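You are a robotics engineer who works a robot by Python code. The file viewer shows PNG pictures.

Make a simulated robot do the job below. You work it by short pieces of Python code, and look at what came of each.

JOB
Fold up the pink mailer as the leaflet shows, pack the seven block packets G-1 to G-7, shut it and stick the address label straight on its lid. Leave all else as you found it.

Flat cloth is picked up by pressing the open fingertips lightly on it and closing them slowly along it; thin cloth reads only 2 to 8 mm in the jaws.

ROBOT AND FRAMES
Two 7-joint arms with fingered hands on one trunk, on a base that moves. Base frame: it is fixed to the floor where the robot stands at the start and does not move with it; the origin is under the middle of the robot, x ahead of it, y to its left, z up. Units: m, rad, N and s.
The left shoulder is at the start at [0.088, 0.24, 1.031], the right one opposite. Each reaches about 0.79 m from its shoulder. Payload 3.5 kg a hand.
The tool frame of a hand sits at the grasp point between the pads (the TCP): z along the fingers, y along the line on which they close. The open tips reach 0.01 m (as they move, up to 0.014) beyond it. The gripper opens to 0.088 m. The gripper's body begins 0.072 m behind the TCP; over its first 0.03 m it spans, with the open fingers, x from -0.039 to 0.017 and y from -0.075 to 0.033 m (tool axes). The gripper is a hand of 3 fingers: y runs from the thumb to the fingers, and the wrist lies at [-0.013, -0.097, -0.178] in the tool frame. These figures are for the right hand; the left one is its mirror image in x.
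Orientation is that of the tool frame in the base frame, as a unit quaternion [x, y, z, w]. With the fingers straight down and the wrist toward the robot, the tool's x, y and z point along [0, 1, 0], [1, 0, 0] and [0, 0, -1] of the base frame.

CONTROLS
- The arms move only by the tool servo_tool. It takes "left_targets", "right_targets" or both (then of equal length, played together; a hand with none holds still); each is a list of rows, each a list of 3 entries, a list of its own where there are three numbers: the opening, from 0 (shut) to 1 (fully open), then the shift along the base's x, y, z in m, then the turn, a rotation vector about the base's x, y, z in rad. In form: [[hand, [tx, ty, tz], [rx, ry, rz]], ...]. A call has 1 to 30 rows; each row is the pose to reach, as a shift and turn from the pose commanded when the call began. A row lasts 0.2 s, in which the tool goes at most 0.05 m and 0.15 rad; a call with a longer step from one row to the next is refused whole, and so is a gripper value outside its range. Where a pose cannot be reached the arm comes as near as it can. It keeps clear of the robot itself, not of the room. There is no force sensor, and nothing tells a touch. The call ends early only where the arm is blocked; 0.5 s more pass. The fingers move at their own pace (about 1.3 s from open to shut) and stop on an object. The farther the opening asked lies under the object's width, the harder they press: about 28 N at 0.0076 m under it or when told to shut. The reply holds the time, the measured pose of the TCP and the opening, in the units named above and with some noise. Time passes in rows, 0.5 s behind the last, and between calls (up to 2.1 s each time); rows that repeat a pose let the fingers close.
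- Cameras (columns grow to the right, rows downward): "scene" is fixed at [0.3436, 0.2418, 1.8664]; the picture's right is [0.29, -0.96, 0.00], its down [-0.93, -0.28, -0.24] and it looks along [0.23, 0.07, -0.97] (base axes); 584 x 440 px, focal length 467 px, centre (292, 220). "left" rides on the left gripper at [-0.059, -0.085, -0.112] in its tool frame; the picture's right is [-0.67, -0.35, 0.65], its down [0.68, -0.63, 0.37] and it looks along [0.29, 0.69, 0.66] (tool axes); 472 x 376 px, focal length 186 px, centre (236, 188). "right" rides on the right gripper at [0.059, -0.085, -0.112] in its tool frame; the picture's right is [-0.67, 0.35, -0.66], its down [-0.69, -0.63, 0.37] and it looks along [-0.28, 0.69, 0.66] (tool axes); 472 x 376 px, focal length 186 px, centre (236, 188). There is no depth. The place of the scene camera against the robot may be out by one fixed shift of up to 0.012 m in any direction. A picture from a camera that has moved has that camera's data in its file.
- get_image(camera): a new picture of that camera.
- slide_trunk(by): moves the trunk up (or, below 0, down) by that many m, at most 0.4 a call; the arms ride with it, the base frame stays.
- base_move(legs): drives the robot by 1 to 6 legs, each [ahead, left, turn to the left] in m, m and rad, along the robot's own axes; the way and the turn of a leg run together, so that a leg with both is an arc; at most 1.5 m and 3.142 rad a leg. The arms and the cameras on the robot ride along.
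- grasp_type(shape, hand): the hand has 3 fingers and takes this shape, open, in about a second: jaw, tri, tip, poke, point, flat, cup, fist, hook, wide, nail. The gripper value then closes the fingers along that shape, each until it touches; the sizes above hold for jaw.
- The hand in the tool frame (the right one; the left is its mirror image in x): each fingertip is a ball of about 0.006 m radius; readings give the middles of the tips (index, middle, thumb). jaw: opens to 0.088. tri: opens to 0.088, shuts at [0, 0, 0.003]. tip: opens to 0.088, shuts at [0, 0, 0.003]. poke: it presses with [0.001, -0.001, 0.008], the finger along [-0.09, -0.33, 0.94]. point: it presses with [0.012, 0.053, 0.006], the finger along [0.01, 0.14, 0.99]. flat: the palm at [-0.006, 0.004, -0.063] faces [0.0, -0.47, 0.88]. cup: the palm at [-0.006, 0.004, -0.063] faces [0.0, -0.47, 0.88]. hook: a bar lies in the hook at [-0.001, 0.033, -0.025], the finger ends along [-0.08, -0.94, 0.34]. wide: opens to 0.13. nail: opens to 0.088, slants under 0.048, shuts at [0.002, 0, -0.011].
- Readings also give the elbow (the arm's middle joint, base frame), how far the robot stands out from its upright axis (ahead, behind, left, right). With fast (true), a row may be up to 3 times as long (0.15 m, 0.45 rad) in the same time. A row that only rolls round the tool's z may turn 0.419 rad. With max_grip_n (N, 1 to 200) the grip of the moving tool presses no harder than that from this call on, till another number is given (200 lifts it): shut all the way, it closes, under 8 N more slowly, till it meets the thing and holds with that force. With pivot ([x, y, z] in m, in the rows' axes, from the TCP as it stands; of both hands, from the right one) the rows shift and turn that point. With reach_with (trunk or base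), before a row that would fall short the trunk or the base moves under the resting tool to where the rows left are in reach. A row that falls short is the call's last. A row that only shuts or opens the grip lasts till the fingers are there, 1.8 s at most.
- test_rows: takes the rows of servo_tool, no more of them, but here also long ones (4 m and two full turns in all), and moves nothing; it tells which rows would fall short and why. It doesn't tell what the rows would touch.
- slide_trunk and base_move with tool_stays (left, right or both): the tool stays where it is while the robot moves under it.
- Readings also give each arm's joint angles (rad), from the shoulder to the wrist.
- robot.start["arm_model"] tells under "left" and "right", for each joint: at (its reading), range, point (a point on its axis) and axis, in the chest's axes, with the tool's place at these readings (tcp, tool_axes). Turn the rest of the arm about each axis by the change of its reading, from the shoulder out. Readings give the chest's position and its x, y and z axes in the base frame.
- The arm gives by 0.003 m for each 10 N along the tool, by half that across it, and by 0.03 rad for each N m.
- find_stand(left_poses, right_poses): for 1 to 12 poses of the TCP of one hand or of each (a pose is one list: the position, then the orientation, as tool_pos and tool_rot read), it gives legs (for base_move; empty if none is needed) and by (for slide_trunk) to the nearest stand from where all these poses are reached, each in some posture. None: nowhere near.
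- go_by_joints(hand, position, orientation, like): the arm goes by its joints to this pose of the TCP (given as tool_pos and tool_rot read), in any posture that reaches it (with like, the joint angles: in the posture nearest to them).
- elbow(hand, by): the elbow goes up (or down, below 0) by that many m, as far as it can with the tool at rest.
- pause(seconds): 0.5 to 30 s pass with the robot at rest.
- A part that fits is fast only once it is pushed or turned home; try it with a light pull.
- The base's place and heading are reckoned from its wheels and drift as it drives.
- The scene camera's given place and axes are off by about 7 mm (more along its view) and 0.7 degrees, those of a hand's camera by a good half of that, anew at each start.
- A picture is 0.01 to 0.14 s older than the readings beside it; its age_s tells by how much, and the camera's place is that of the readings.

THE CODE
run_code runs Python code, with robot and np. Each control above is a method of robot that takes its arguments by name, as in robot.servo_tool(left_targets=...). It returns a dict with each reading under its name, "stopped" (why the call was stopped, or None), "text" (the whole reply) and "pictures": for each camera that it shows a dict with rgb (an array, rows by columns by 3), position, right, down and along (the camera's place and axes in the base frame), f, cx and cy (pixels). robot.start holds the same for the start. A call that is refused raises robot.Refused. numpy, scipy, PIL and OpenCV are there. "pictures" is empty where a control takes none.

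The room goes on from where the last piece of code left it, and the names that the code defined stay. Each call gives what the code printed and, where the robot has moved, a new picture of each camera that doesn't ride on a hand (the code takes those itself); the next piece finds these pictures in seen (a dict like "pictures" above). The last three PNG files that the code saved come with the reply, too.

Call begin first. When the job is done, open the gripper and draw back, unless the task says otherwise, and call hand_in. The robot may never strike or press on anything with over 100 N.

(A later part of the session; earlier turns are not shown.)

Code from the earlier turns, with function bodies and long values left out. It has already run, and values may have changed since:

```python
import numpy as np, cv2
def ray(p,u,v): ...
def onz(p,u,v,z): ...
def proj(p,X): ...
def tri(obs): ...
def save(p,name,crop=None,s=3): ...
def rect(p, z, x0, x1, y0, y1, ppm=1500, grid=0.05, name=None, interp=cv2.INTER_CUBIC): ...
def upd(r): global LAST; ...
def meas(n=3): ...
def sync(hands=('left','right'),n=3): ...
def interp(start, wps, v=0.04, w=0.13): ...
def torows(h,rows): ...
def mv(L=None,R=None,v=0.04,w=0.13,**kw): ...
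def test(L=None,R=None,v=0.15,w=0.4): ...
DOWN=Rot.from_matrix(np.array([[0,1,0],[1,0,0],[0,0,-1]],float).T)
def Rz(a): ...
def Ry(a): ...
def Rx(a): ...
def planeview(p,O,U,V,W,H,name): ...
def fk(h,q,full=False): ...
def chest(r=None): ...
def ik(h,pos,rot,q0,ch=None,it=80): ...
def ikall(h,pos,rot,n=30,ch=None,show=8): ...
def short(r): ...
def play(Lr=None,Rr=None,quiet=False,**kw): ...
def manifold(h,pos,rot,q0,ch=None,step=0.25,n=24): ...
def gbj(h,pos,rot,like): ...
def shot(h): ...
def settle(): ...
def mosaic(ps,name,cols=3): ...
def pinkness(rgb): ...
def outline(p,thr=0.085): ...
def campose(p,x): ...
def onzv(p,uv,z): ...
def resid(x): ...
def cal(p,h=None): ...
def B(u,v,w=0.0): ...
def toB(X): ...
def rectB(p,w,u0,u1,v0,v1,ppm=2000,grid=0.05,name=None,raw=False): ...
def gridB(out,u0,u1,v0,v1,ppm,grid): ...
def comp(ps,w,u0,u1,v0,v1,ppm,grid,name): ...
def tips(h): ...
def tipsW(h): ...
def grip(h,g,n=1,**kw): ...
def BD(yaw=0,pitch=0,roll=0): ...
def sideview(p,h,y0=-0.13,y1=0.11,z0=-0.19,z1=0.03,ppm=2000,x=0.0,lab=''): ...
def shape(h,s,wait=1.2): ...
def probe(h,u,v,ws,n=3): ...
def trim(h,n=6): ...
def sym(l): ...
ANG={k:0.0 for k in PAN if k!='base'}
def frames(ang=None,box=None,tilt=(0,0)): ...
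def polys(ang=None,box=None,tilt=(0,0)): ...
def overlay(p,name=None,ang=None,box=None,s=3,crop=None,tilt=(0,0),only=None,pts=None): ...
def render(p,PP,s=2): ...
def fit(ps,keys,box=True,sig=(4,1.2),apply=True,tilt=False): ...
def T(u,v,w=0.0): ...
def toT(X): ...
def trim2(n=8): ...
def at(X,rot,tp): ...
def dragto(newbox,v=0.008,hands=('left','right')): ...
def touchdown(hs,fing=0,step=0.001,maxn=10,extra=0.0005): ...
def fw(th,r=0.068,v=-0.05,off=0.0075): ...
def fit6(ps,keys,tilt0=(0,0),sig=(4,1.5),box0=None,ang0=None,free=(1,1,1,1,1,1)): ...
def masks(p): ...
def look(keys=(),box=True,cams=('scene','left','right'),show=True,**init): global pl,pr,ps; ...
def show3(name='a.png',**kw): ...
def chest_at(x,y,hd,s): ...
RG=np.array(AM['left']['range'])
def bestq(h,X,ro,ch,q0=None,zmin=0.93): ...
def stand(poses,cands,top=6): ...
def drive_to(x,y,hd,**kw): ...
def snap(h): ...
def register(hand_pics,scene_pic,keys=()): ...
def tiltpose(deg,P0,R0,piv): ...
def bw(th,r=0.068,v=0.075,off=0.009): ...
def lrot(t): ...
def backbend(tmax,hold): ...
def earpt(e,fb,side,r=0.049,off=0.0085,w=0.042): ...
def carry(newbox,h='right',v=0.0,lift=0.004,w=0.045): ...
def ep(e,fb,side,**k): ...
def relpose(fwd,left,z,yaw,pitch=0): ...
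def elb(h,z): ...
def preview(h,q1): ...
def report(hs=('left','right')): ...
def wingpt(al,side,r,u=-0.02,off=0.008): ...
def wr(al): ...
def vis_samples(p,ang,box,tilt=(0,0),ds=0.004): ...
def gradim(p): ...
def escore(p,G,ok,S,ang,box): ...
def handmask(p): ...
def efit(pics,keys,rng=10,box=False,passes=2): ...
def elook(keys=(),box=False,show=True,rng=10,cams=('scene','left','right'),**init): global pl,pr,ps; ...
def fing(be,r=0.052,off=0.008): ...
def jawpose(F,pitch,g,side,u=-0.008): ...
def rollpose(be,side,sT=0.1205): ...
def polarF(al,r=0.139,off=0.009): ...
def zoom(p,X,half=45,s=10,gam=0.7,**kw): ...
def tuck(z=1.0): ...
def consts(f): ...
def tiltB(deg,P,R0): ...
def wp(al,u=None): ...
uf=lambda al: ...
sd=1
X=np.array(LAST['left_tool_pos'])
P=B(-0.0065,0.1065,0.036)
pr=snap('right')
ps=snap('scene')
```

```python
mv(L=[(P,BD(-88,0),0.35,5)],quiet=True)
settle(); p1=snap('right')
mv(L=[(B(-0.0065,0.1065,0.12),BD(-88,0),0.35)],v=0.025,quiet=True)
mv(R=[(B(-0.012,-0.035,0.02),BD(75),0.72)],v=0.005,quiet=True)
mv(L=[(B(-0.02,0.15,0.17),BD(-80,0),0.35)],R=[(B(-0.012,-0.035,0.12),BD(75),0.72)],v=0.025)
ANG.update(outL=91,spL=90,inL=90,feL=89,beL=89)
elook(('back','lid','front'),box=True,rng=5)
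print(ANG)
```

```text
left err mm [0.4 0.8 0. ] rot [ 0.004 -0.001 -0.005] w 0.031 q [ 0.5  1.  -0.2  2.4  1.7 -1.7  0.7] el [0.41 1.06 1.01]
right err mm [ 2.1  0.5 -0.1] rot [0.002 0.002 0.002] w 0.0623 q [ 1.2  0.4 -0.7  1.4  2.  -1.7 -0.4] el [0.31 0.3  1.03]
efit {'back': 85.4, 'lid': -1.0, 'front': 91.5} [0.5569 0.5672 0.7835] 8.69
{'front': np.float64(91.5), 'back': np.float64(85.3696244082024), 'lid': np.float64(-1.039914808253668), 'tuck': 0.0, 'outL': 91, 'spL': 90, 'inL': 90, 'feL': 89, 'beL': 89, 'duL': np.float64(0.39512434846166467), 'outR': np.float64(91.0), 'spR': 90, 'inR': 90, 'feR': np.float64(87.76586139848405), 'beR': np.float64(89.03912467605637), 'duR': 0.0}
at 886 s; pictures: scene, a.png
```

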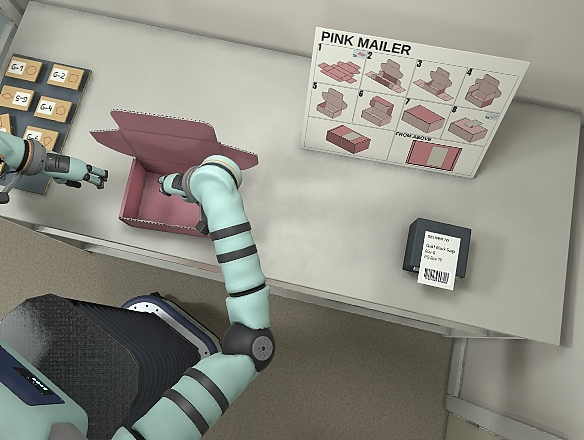

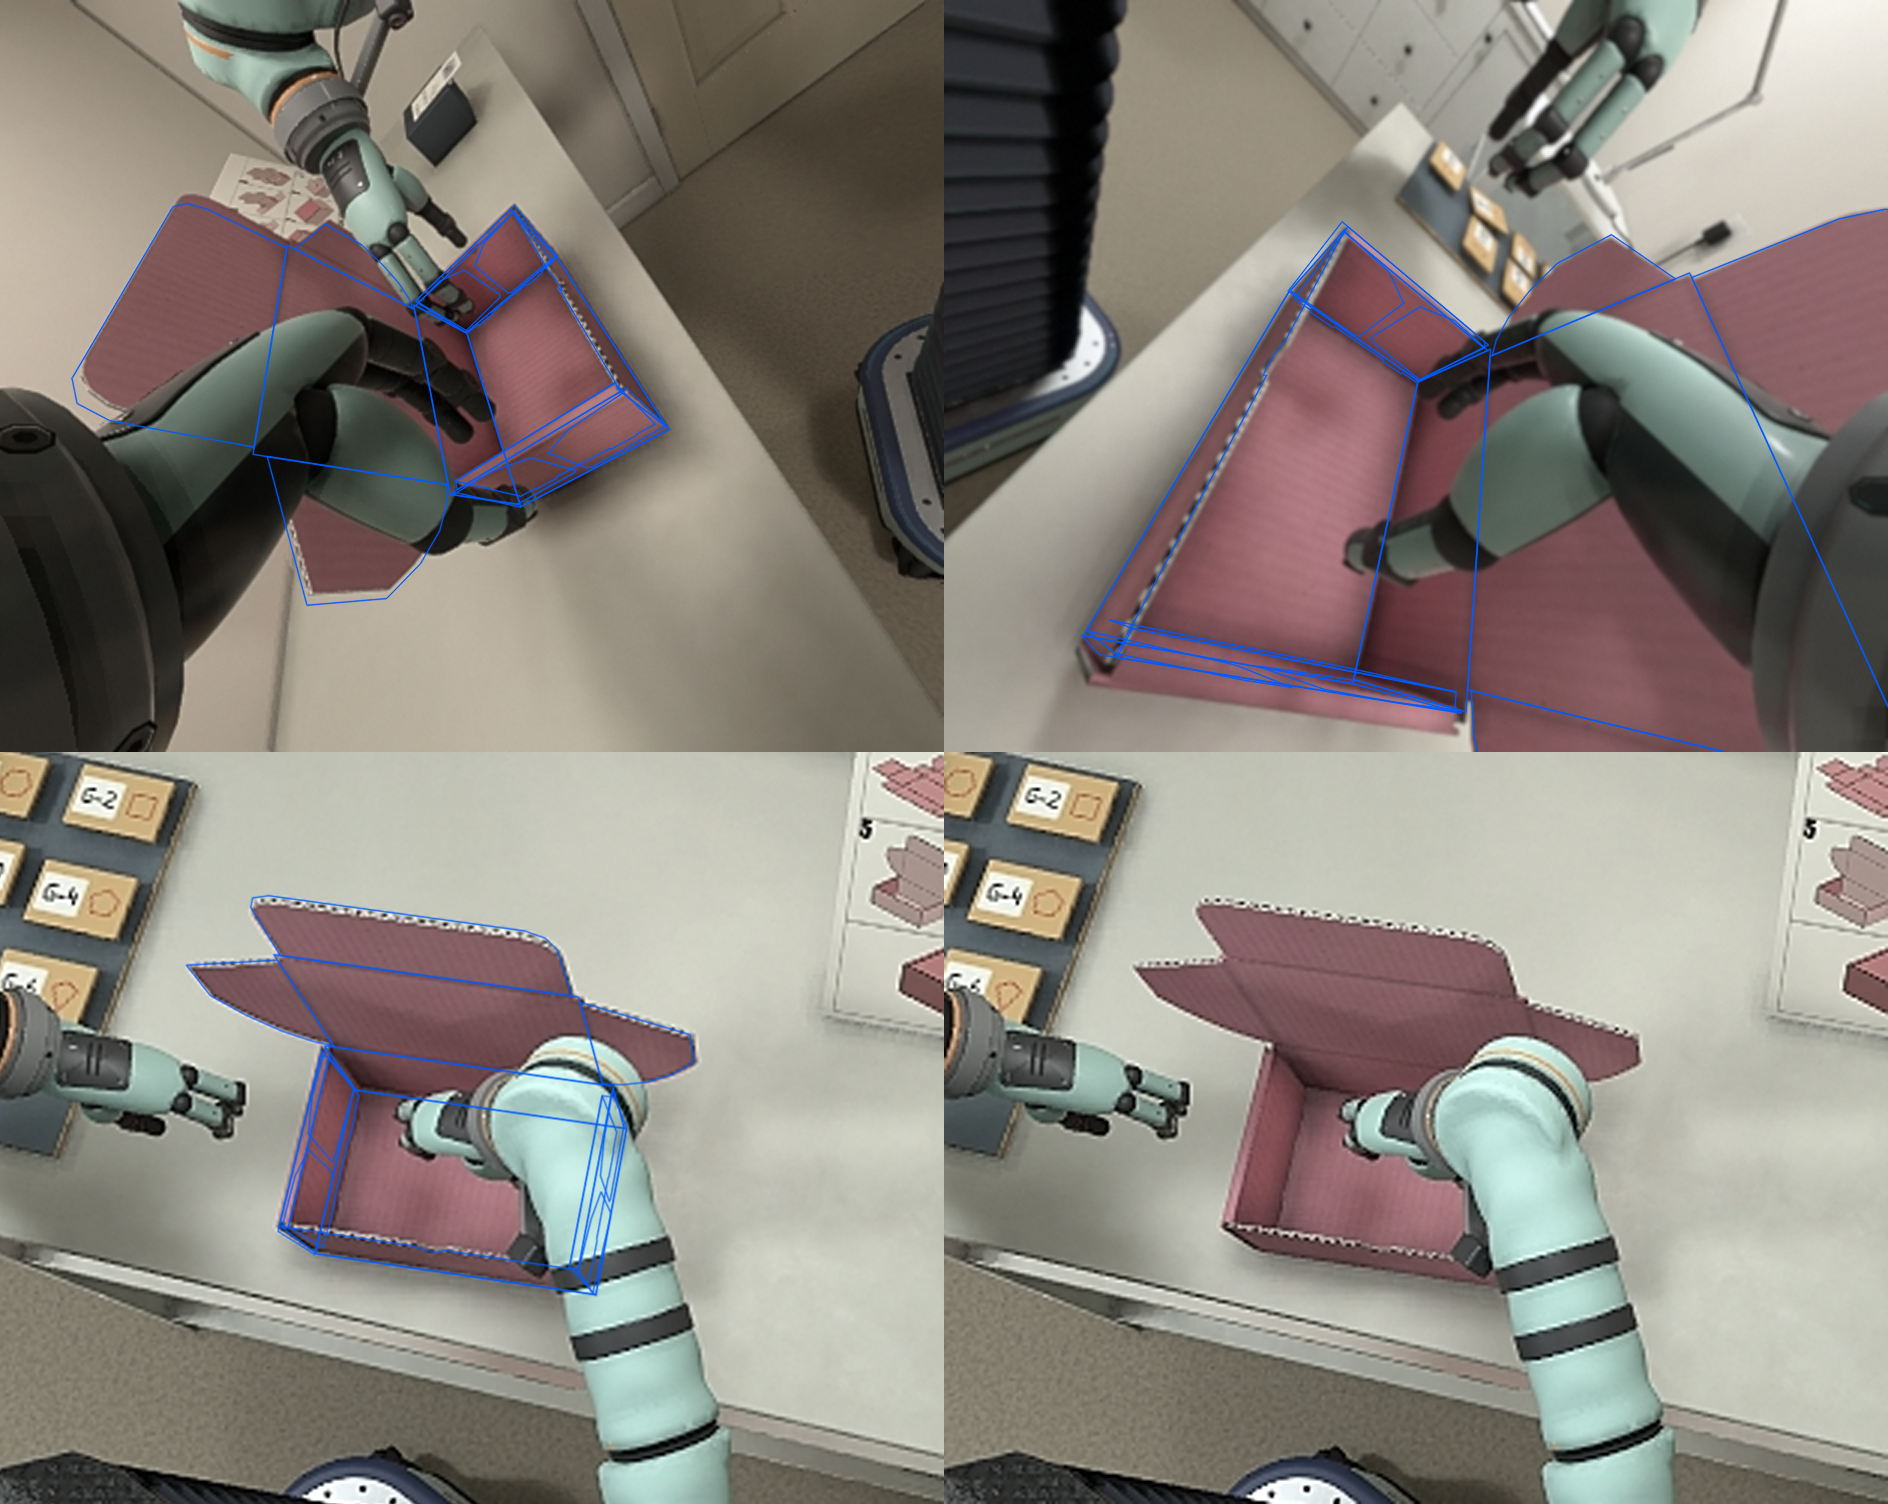

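```python
mv(R=[(B(-0.06,-0.08,0.15),BD(50),0.5),(B(-0.13,-0.17,0.17),BD(20),0.5)],quiet=True)
RY=lambda yaw,pitch=0,roll=0: Rz(yaw)*Ry(pitch)*Rx(roll)*DOWN
Lw=[(np.array([0.52,0.85,0.94]),RY(-40),1.0),(np.array([0.56,0.93,0.90]),RY(0),1.0)]
test(L=Lw)
mv(L=Lw)
trim('left'); settle()
V=[snap('left')]; ps=snap('scene')
save(V[0],'a.png',s=3)
save(ps,'b.png',crop=(0,40,160,220),s=5)
```

```text
4 rows: every row is in reach
left fingertips at the last pose, as now bent (base frame): [[0.582, 0.926, 0.897], [0.582, 0.941, 0.897], [0.539, 0.931, 0.897]]
left err mm [ 0.9  0.8 -0.8] rot [0.001 0.004 0.   ] w 0.0823 q [-0.1  1.   0.3  2.4  1.2 -1.8  1.4] el [0.27 1.14 1.  ]
left trim mm [ 0.2  1.7 -0.9] [ 0.0014  0.0042 -0.0014]
at 895 s; pictures: scene, a.png, b.png
```

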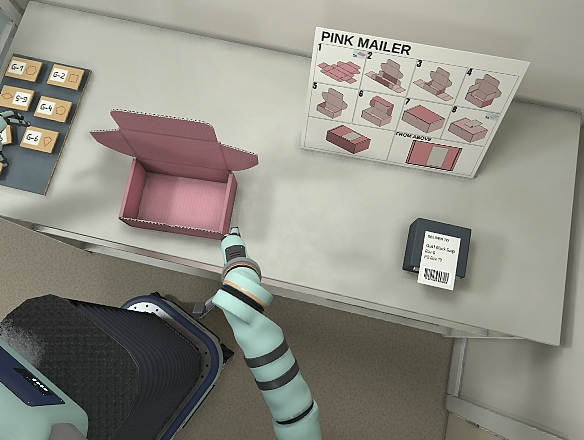

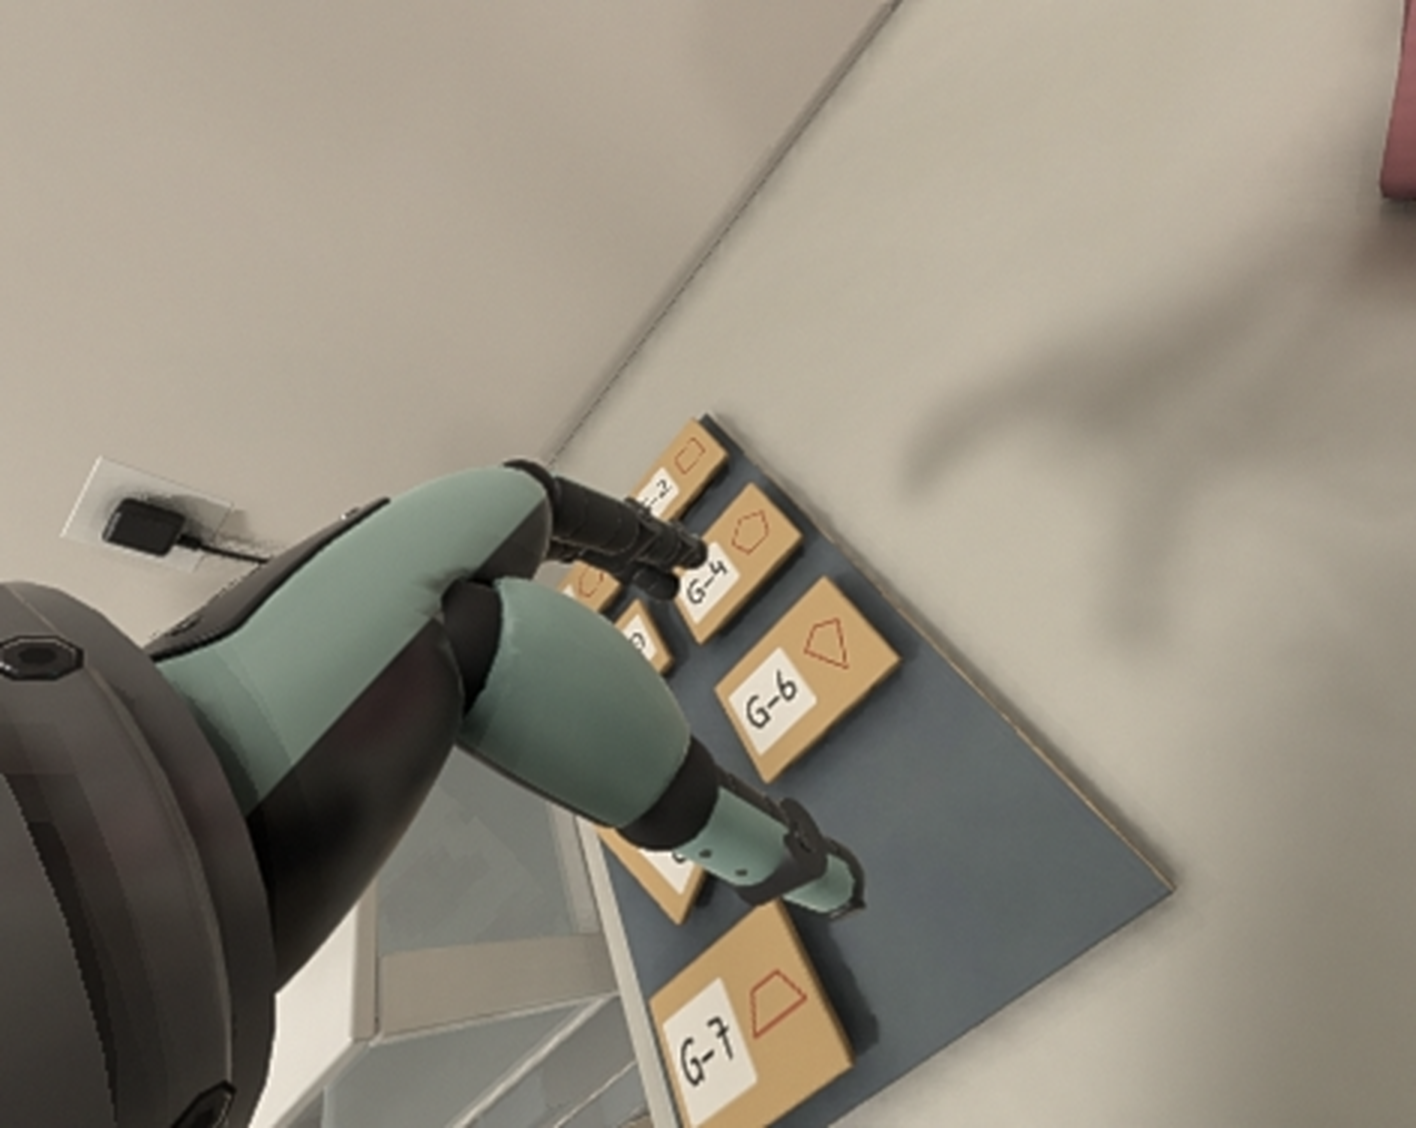

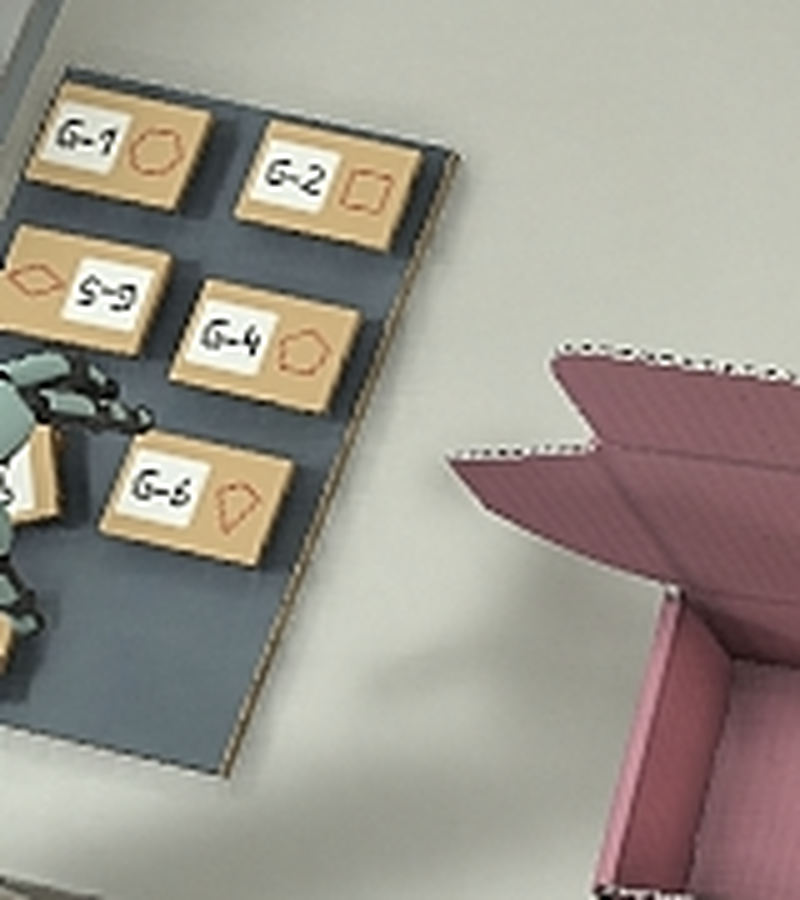

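```python
am=robot.start['arm_model']['left']
try:
    print([j['range'] for j in am['joints']])
except Exception as e:
    print(am.keys() if hasattr(am,'keys') else am)
print(LAST['robot x, y, heading'],LAST['trunk travel left (down, up)'])
poses=[('left',np.array([0.52,1.05,0.80]),RY(3)),('left',np.array([0.61,0.95,0.80]),RY(3)),('left',np.array([0.78,1.05,0.80]),RY(3)),('left',np.array([0.60,1.05,0.80]),RY(-60)),
       ('left',B(0.012,0.047,0.01),BD(0)),('left',B(0.012,-0.047,0.01),BD(0)),('left',B(0.012,0.047,0.13),BD(0)),('left',np.array([0.52,0.95,0.92]),RY(0))]
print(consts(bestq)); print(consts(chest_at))
cands=[(x,y,hd,s) for x in (0.0,0.06) for y in (0.5,0.6,0.68) for hd in (-20,0,15) for s in (0.1,)]
import time; t0=time.time()
stand(poses,cands,top=18); print(time.time()-t0)
```

```text
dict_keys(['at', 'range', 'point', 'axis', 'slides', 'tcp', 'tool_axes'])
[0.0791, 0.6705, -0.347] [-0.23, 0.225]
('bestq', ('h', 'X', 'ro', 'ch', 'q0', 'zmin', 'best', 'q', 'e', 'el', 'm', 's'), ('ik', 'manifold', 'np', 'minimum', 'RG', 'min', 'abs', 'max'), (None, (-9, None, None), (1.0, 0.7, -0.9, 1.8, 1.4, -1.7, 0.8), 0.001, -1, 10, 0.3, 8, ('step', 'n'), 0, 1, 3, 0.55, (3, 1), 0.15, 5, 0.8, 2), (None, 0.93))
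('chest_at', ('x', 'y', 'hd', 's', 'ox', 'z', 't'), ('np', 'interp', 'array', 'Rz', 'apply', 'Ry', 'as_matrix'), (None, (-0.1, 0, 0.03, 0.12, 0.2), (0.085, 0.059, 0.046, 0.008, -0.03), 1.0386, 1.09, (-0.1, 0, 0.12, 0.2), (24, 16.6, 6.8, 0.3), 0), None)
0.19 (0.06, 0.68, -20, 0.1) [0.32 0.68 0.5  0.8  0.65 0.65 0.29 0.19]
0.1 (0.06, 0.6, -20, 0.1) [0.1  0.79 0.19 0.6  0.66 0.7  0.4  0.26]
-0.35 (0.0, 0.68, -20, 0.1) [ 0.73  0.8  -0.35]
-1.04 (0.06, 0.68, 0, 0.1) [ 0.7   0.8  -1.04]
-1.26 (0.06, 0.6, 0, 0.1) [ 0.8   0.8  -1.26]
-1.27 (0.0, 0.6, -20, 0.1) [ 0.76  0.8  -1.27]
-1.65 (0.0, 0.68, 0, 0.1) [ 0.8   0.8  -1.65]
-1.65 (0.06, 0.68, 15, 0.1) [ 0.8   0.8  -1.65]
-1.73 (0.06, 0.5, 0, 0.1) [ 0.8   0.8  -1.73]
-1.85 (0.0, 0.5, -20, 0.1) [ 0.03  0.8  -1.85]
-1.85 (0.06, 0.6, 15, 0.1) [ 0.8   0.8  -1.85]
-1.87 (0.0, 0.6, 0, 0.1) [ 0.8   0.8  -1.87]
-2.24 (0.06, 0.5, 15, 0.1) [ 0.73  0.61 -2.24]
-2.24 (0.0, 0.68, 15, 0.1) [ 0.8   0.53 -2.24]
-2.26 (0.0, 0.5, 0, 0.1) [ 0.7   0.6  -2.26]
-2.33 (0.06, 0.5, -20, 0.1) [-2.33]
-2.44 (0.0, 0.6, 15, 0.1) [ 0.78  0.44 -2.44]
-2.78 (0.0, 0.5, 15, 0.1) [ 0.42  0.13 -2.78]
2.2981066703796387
at 895 s; pictures: none, as the robot has not moved
```

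```python
print(np.round(RG['left'] if isinstance(RG,dict) else RG,2))
for P_,yw in (((0.66,0.93,0.89),10),((0.70,1.03,0.89),5),((0.60,1.05,0.90),-5)):
    mv(L=[(np.array(P_),RY(yw),1.0)])
    trim('left'); settle(); V.append(snap('left'))
mosaic(V[1:],'a.png',cols=3)
for i in (1,2,3): save(V[i],f'v{i}.png',s=2)
```

```text
[[-1.15  2.97]
 [-0.4   2.57]
 [-2.57  2.57]
 [ 0.03  2.51]
 [-2.86  2.86]
 [-2.86  2.86]
 [-3.    3.  ]]
left err mm [ 0.6 -1.3  0.4] rot [ 0.002  0.009 -0.   ] w 0.0823 q [ 0.2  1.   0.1  2.   1.1 -1.8  1.4] el [0.35 1.1  0.99]
left trim mm [ 0.5 -1.3  0.7] [ 0.0023  0.0059 -0.0004]
left err mm [0.4 0.9 0.1] rot [-0.008 -0.003 -0.001] w 0.0823 q [ 0.1  1.1  0.2  1.7  1.2 -1.5  0.9] el [0.33 1.12 1.01]
left trim mm [0.  0.4 0.1] [-0.0069 -0.0045  0.0018]
left err mm [ 0.2  0.1 -0.3] rot [ 0.004 -0.01  -0.005] w 0.0823 q [-0.3  1.   0.6  2.   1.4 -1.4  0.7] el [0.23 1.15 1.01]
left trim mm [-0.9  0.1  0.1] [ 0.0026 -0.0058 -0.0047]
at 909 s; pictures: scene, v1.png, v2.png, v3.png
```

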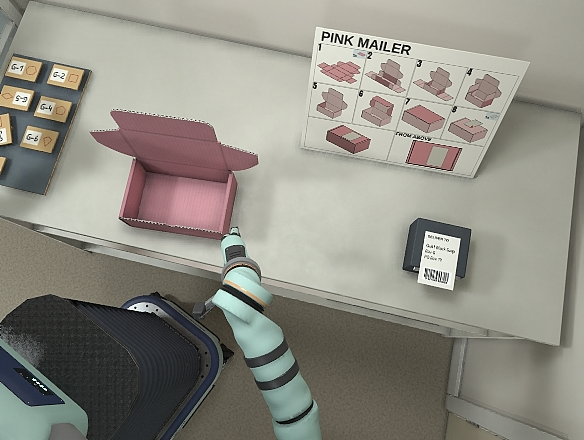

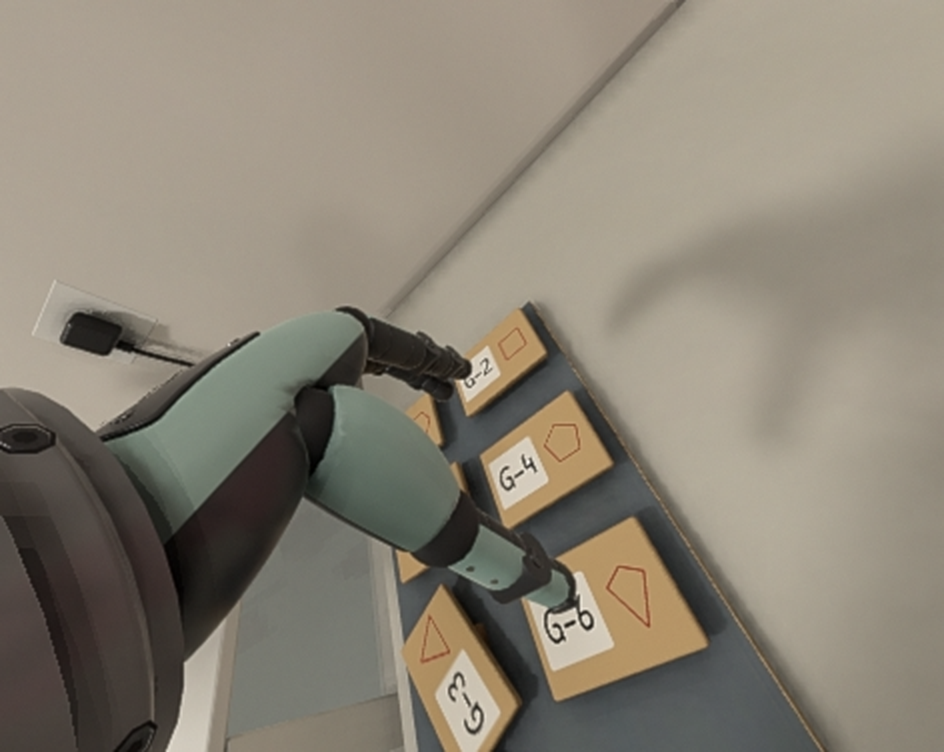

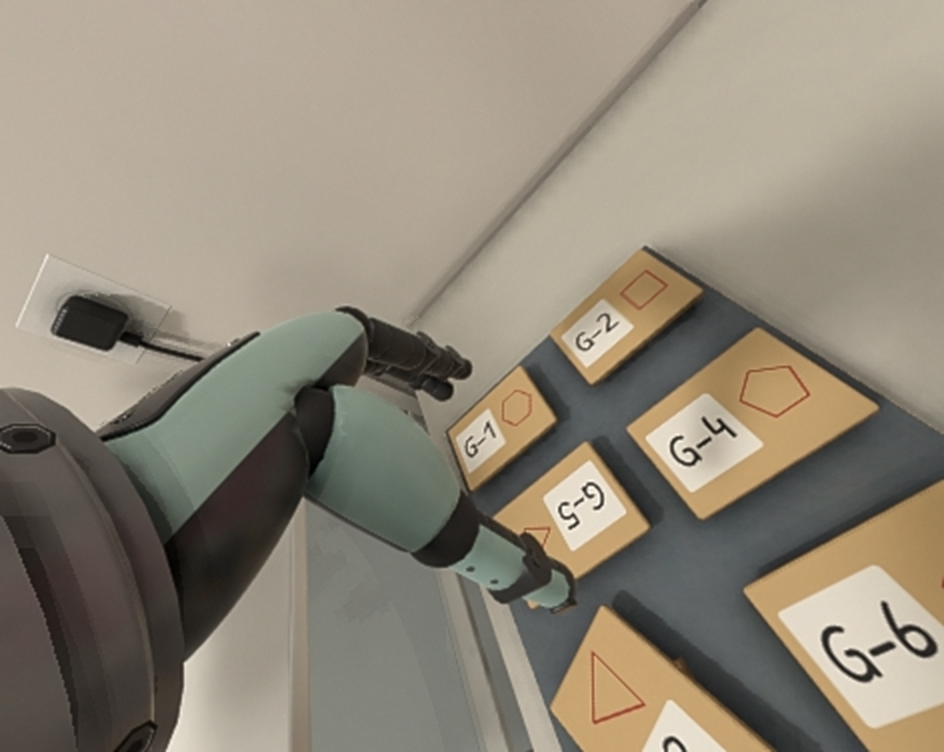

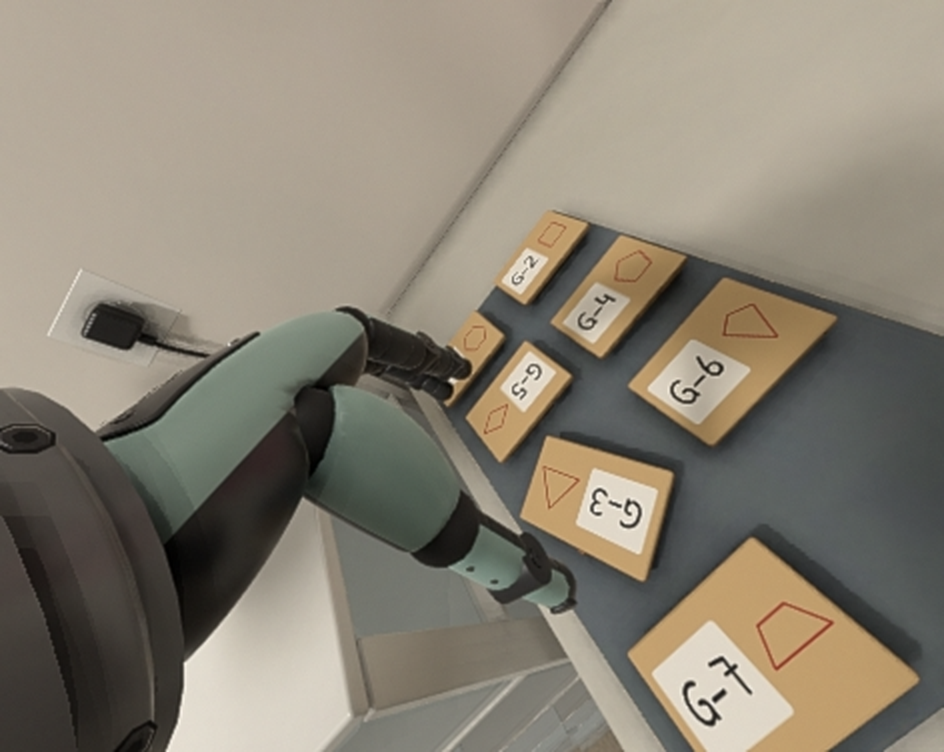

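```python
v0,v1,v2,v3=V
def tt(name,obs):
    X,res=tri([(p,u/s,v/s) for p,u,v,s in obs]); print(name,np.round(X,4),np.round(np.abs(res).max(),1)); return X
# G-6 top corners
a=tt('G6 near-right',[(v1,707,645,2),(v3,836,317,2),(v0,900,657,3)])
b=tt('G6 far-right',[(v1,635,518,2),(v3,723,279,2),(v0,822,577,3)])
c=tt('G6 near-left',[(v1,556,698,2),(v3,709,443,2),(v0,766,779,3)])
d=tt('G6 far-left',[(v2,745,589,2),(v3,629,386,2),(v0,715,686,3)])
print(np.linalg.norm(a-b),np.linalg.norm(a-c),np.linalg.norm(c-d),np.linalg.norm(b-d))
a=tt('G4 near-right',[(v1,610,461,2),(v2,877,406,2),(v3,685,255,2)])
b=tt('G4 far-right',[(v1,568,392,2),(v2,756,329,2),(v3,620,237,2)])
c=tt('G4 near-left',[(v1,508,527,2),(v2,702,516,2),(v3,598,355,2)])
d=tt('G4 far-left',[(v1,480,458,2),(v2,627,428,2),(v3,552,321,2)])
a=tt('G3 a',[(v1,443,585,2),(v2,603,606,2),(v3,546,437,2)])
b=tt('G3 b',[(v1,403,651,2),(v2,551,706,2),(v3,520,515,2)])
c=tt('G3 c',[(v1,519,705,2),(v3,672,472,2)])
tt('tray far right',[(v1,528,303,2),(v2,646,247,2),(v0,706,415,3)])
save(v3,'a.png',crop=(250,200,360,300),s=9)
save(v1,'b.png',crop=(190,240,370,376),s=6)
save(v2,'c.png',crop=(260,280,400,376),s=7)
```

```text
G6 near-right [0.5845 0.9107 0.804 ] 0.6
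G6 far-right [0.6379 0.9148 0.8045] 1.9
G6 near-left [0.5805 0.9883 0.804 ] 1.0
G6 far-left [0.6321 0.9915 0.8066] 0.5
0.05360718815200945 0.07778209471419971 0.051838555740785344 0.07693365055740682
G4 near-right [0.6668 0.9114 0.8055] 1.5
G4 far-right [0.7202 0.9156 0.803 ] 0.7
G4 near-left [0.6625 0.9882 0.8038] 1.6
G4 far-left [0.7126 0.9916 0.8068] 0.6
G3 a [0.6486 1.0504 0.8033] 1.1
G3 b [0.6222 1.096  0.8038] 1.2
G3 c [0.5818 1.0105 0.8041] 0.9
tray far right [0.8171 0.9146 0.7931] 0.3
at 909 s; pictures: a.png, b.png, c.png
```

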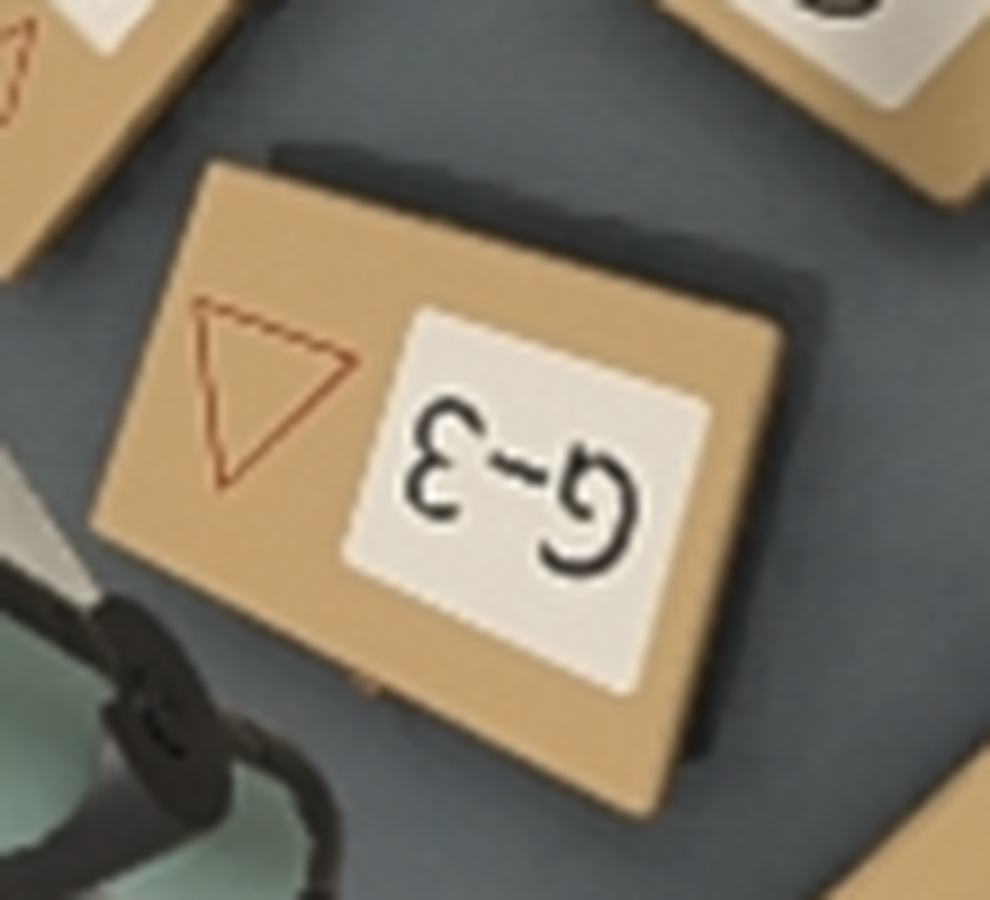

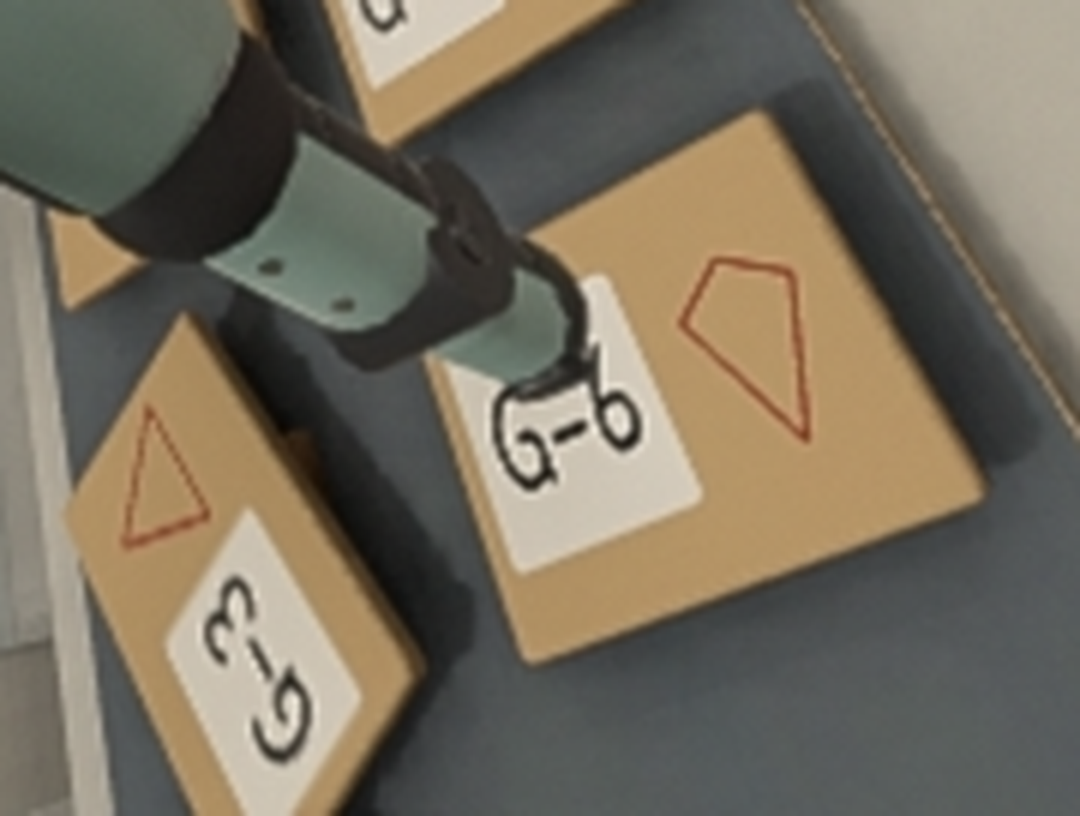

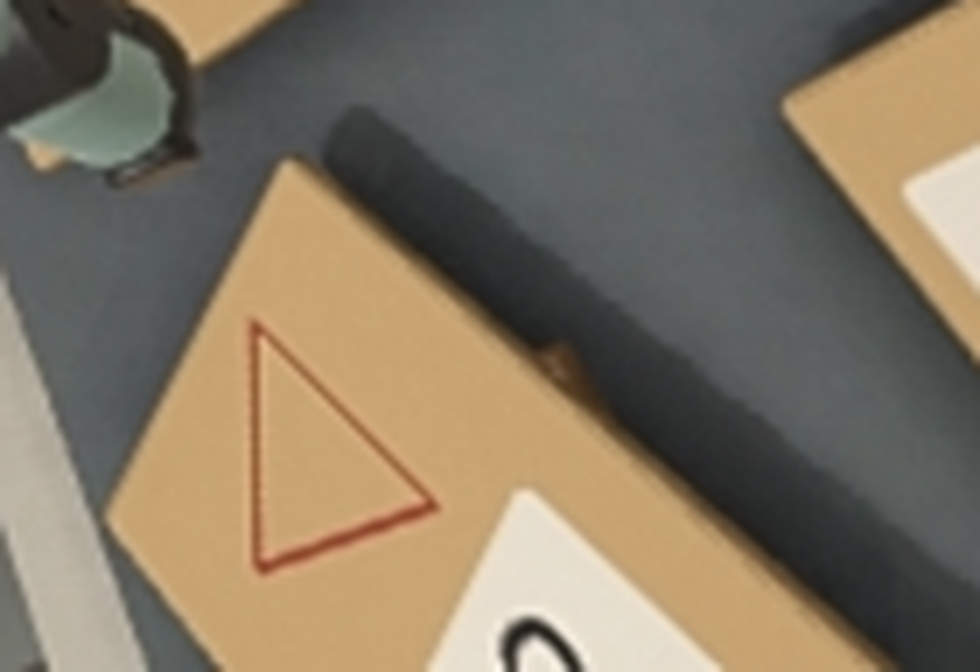

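```python
ps=snap('scene')
tt('tray near right',[(v0,1174,888,3),(ps,45,194.8,1)])
tt('tray far right',[(v1,528,303,2),(v2,646,247,2),(v0,706,415,3),(ps,91.5,70.5,1)])
Lw=[(np.array([0.62,0.98,0.90]),RY(0,-15),0.0),(np.array([0.665,0.97,0.862]),RY(5,-50),0.0)]
test(L=Lw)
q,e=ik('left',Lw[1][0],Lw[1][1],np.array(LAST['left_joint angles']))[:2]; print(np.round(q,2),e)
print(Lw[1][0]+Lw[1][1].apply([-0.059,-0.085,-0.112]),Lw[1][0]+Lw[1][1].apply([0.013,-0.097,-0.178]),Lw[1][0]+Lw[1][1].apply([0.0,-0.075,-0.08]))
```

```text
tray near right [0.4863 0.8929 0.7836] 0.2
tray far right [0.8223 0.9145 0.7886] 1.2
3 rows: every row is in reach
left fingertips at the last pose, as now bent (base frame): [[0.699, 0.968, 0.898], [0.699, 0.983, 0.897], [0.634, 0.967, 0.823]]
[-0.12  0.2   0.4   1.98  0.   -0.37  0.46] 2.554114327422794e-05
[0.53024266 0.89898489 0.86887843] [0.4659168  0.96563214 0.90210988] [0.55592403 0.96045709 0.85596968]
at 909 s; pictures: scene
```

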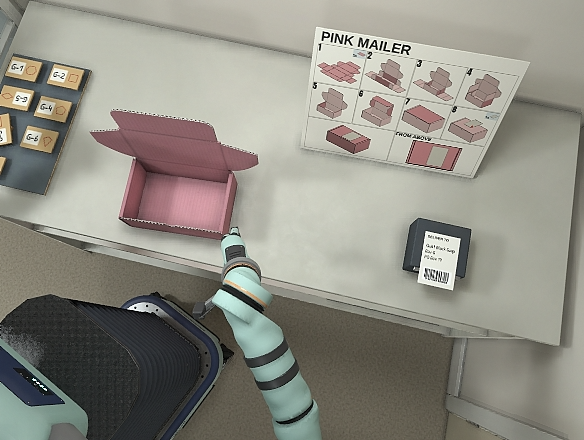

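```python
Lw=[(np.array([0.62,0.98,0.90]),RY(0,-15),0.0,8),(np.array([0.655,0.97,0.845]),RY(0,-42),0.0)]
mv(L=Lw,v=0.025)
trim('left'); settle(); v4=snap('left'); print(v4['position'])
save(v4,'a.png',s=2)
save(v4,'b.png',crop=(200,180,420,376),s=5)
```

```text
left err mm [ 0.4 -0.8  0.6] rot [-0.002  0.004  0.004] w 0.0 q [-0.2  0.4  0.3  2.   0.1 -0.5  0.6] el [0.18 1.03 0.88]
left trim mm [ 0.4 -0.8  0.7] [-0.0047  0.0072  0.0043]
[0.52223364 0.90822935 0.87839109]
at 916 s; pictures: scene, a.png, b.png
```

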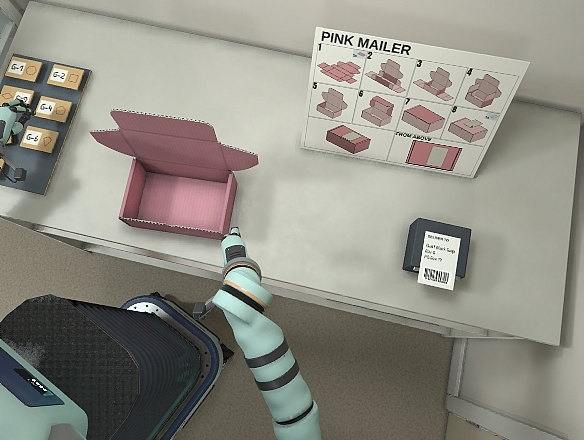

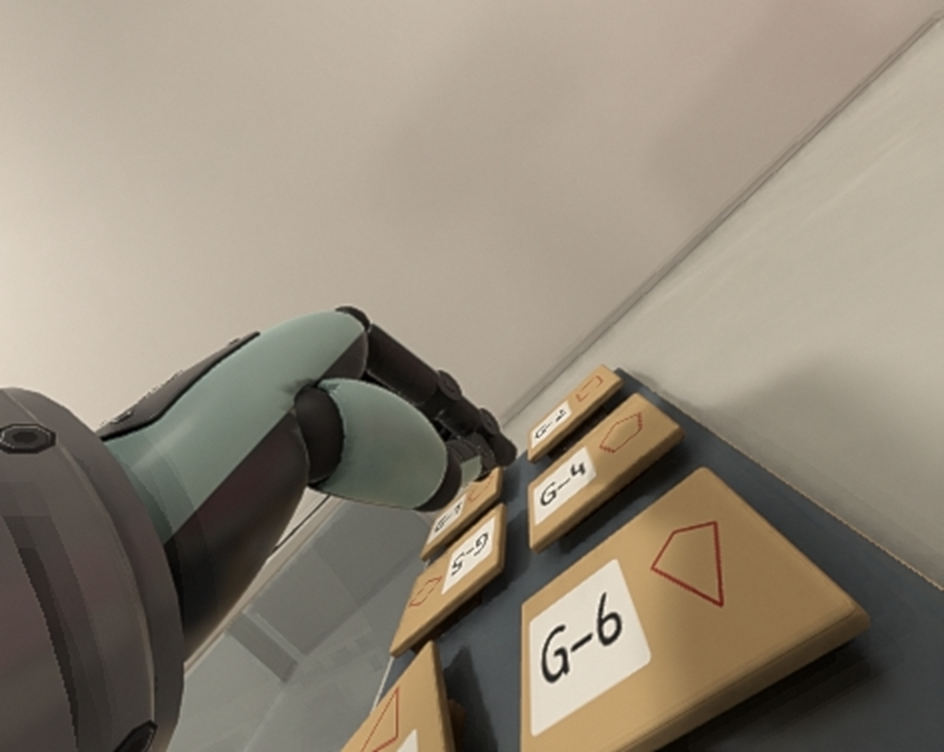

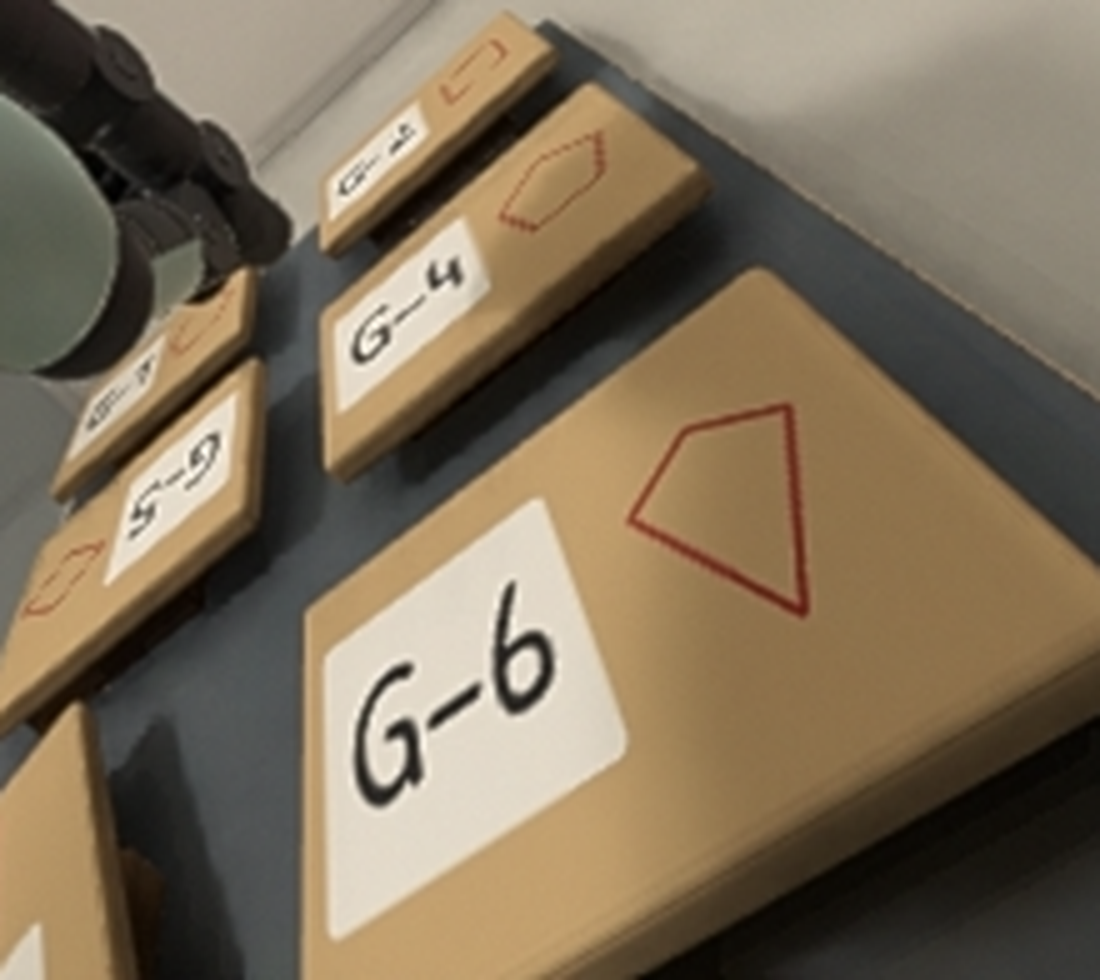

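```python
mv(L=[(np.array([0.63,0.98,0.89]),RY(0,-15),0.5),(np.array([0.62,1.0,0.90]),RY(0),0.8)],v=0.03)
import cv2
def rectimg(p,z,x0,x1,y0,y1,ppm=2500):
    H=int((x1-x0)*ppm); W=int((y1-y0)*ppm)
    xs=x1-(np.arange(H)+.5)/ppm; ys=y1-(np.arange(W)+.5)/ppm
    X=np.stack(list(np.meshgrid(xs,ys,indexing='ij'))+[np.full((H,W),z)],-1)
    d=X-np.array(p['position']); dz=d@np.array(p['along'])
    u=p['cx']+p['f']*(d@np.array(p['right']))/dz; v=p['cy']+p['f']*(d@np.array(p['down']))/dz
    u[dz<=0]=-9
    return u,v
print(proj(v3,np.array([0.5845,0.9107,0.804])), 836/2,317/2)
def rimg(p,z,x0,x1,y0,y1,ppm=2500):
    u,v=rectimg(p,z,x0,x1,y0,y1,ppm)
    return cv2.remap(np.ascontiguousarray(p['rgb']),(u-.5).astype('f4'),(v-.5).astype('f4'),cv2.INTER_CUBIC)
def packets(p,z=0.8035,box=(0.46,0.84,0.88,1.13),ppm=2500):
    im=rimg(p,z,*box,ppm); f=im.astype(float)+1
    m=((f[...,0]/f[...,2]>1.4)&(f[...,0]>130)&(f[...,1]/f[...,0]>0.7))|((f.min(-1)>185)&False)
    m=cv2.morphologyEx(m.astype('u1'),cv2.MORPH_CLOSE,np.ones((9,9)))
    cs,_=cv2.findContours(m,cv2.RETR_EXTERNAL,cv2.CHAIN_APPROX_NONE); out=[]
    for c in cs:
        (cx,cy),(w,h),a=cv2.minAreaRect(c)
        if w*h/ppm**2<0.002: continue
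        bp=cv2.boxPoints(((cx,cy),(w,h),a)); cv2.polylines(im,[bp.astype('i4')],True,(0,0,255),1)
        W=np.stack([box[1]-(bp[:,1]+.5)/ppm,box[3]-(bp[:,0]+.5)/ppm],1)
        e1,e2=W[1]-W[0],W[2]-W[1]
        if np.linalg.norm(e1)>np.linalg.norm(e2): e1,e2=e2,e1
        yaw=(np.degrees(np.arctan2(e1[1],e1[0]))+90)%180-90
        out.append((W.mean(0),np.linalg.norm(e1),np.linalg.norm(e2),yaw))
        print(np.round(W.mean(0),4),round(np.linalg.norm(e1),4),round(np.linalg.norm(e2),4),round(yaw,1))
    return im,out
from PIL import Image
ims=[]
for p in (v2,v3,ps):
    print('--'); im,o=packets(p); ims.append(im)
Image.fromarray(np.hstack(ims)).save('a.png')
# thickness from v4: near face of G-6
for uv in ((700,708),(700,712),(700,726),(700,730)): 
    o,d=np.array(v4['position']),ray(v4,uv[0]/2,uv[1]/2)
    d=d[1] if isinstance(d,tuple) else d
    t=(0.5825-o[0])/d[0]; print(uv,np.round(o+t*d,4))
save(v4,'b.png',crop=(320,290,450,376),s=8)
```

```text
left err mm [-0.6  0.2 -1. ] rot [ 0.    -0.006 -0.003] w 0.0556 q [-0.1  1.   0.4  2.1  1.3 -1.6  1. ] el [0.27 1.13 0.99]
[418.49159582 158.73639413] 418.0 158.5
--
[0.6088 0.9539] 0.0524 0.0748 3.6
[0.6055 1.0573] 0.0555 0.0679 -59.9
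[0.6899 0.9523] 0.0555 0.0791 3.8
[0.6911 1.0521] 0.0557 0.0784 5.0
[0.7693 1.066 ] 0.0561 0.0793 4.1
[0.7795 0.9577] 0.0556 0.0792 3.7
--
[0.5128 1.045 ] 0.0552 0.0794 3.7
[0.6093 0.9514] 0.0553 0.0792 3.6
[0.6023 1.0545] 0.056 0.0796 -60.0
[0.6917 0.9519] 0.0557 0.0796 4.0
[0.6928 1.0523] 0.0561 0.0798 5.1
[0.7718 1.0656] 0.0568 0.079 2.9
[0.7814 0.9569] 0.0565 0.0809 3.8
--
[0.6078 0.9501] 0.054 0.0782 4.6
[0.6076 1.0395] 0.0272 0.0776 -63.2
[0.6902 0.951 ] 0.0542 0.0782 3.8
[0.691  1.0527] 0.0557 0.0797 5.5
[0.7697 1.0671] 0.0553 0.0792 3.7
[0.7806 0.9567] 0.0555 0.078 3.7
(700, 708) [0.5825 0.9428 0.8003]
(700, 712) [0.5825 0.9434 0.7995]
(700, 726) [0.5825 0.9457 0.7968]
(700, 730) [0.5825 0.9463 0.796 ]
at 917 s; pictures: scene, a.png, b.png
```

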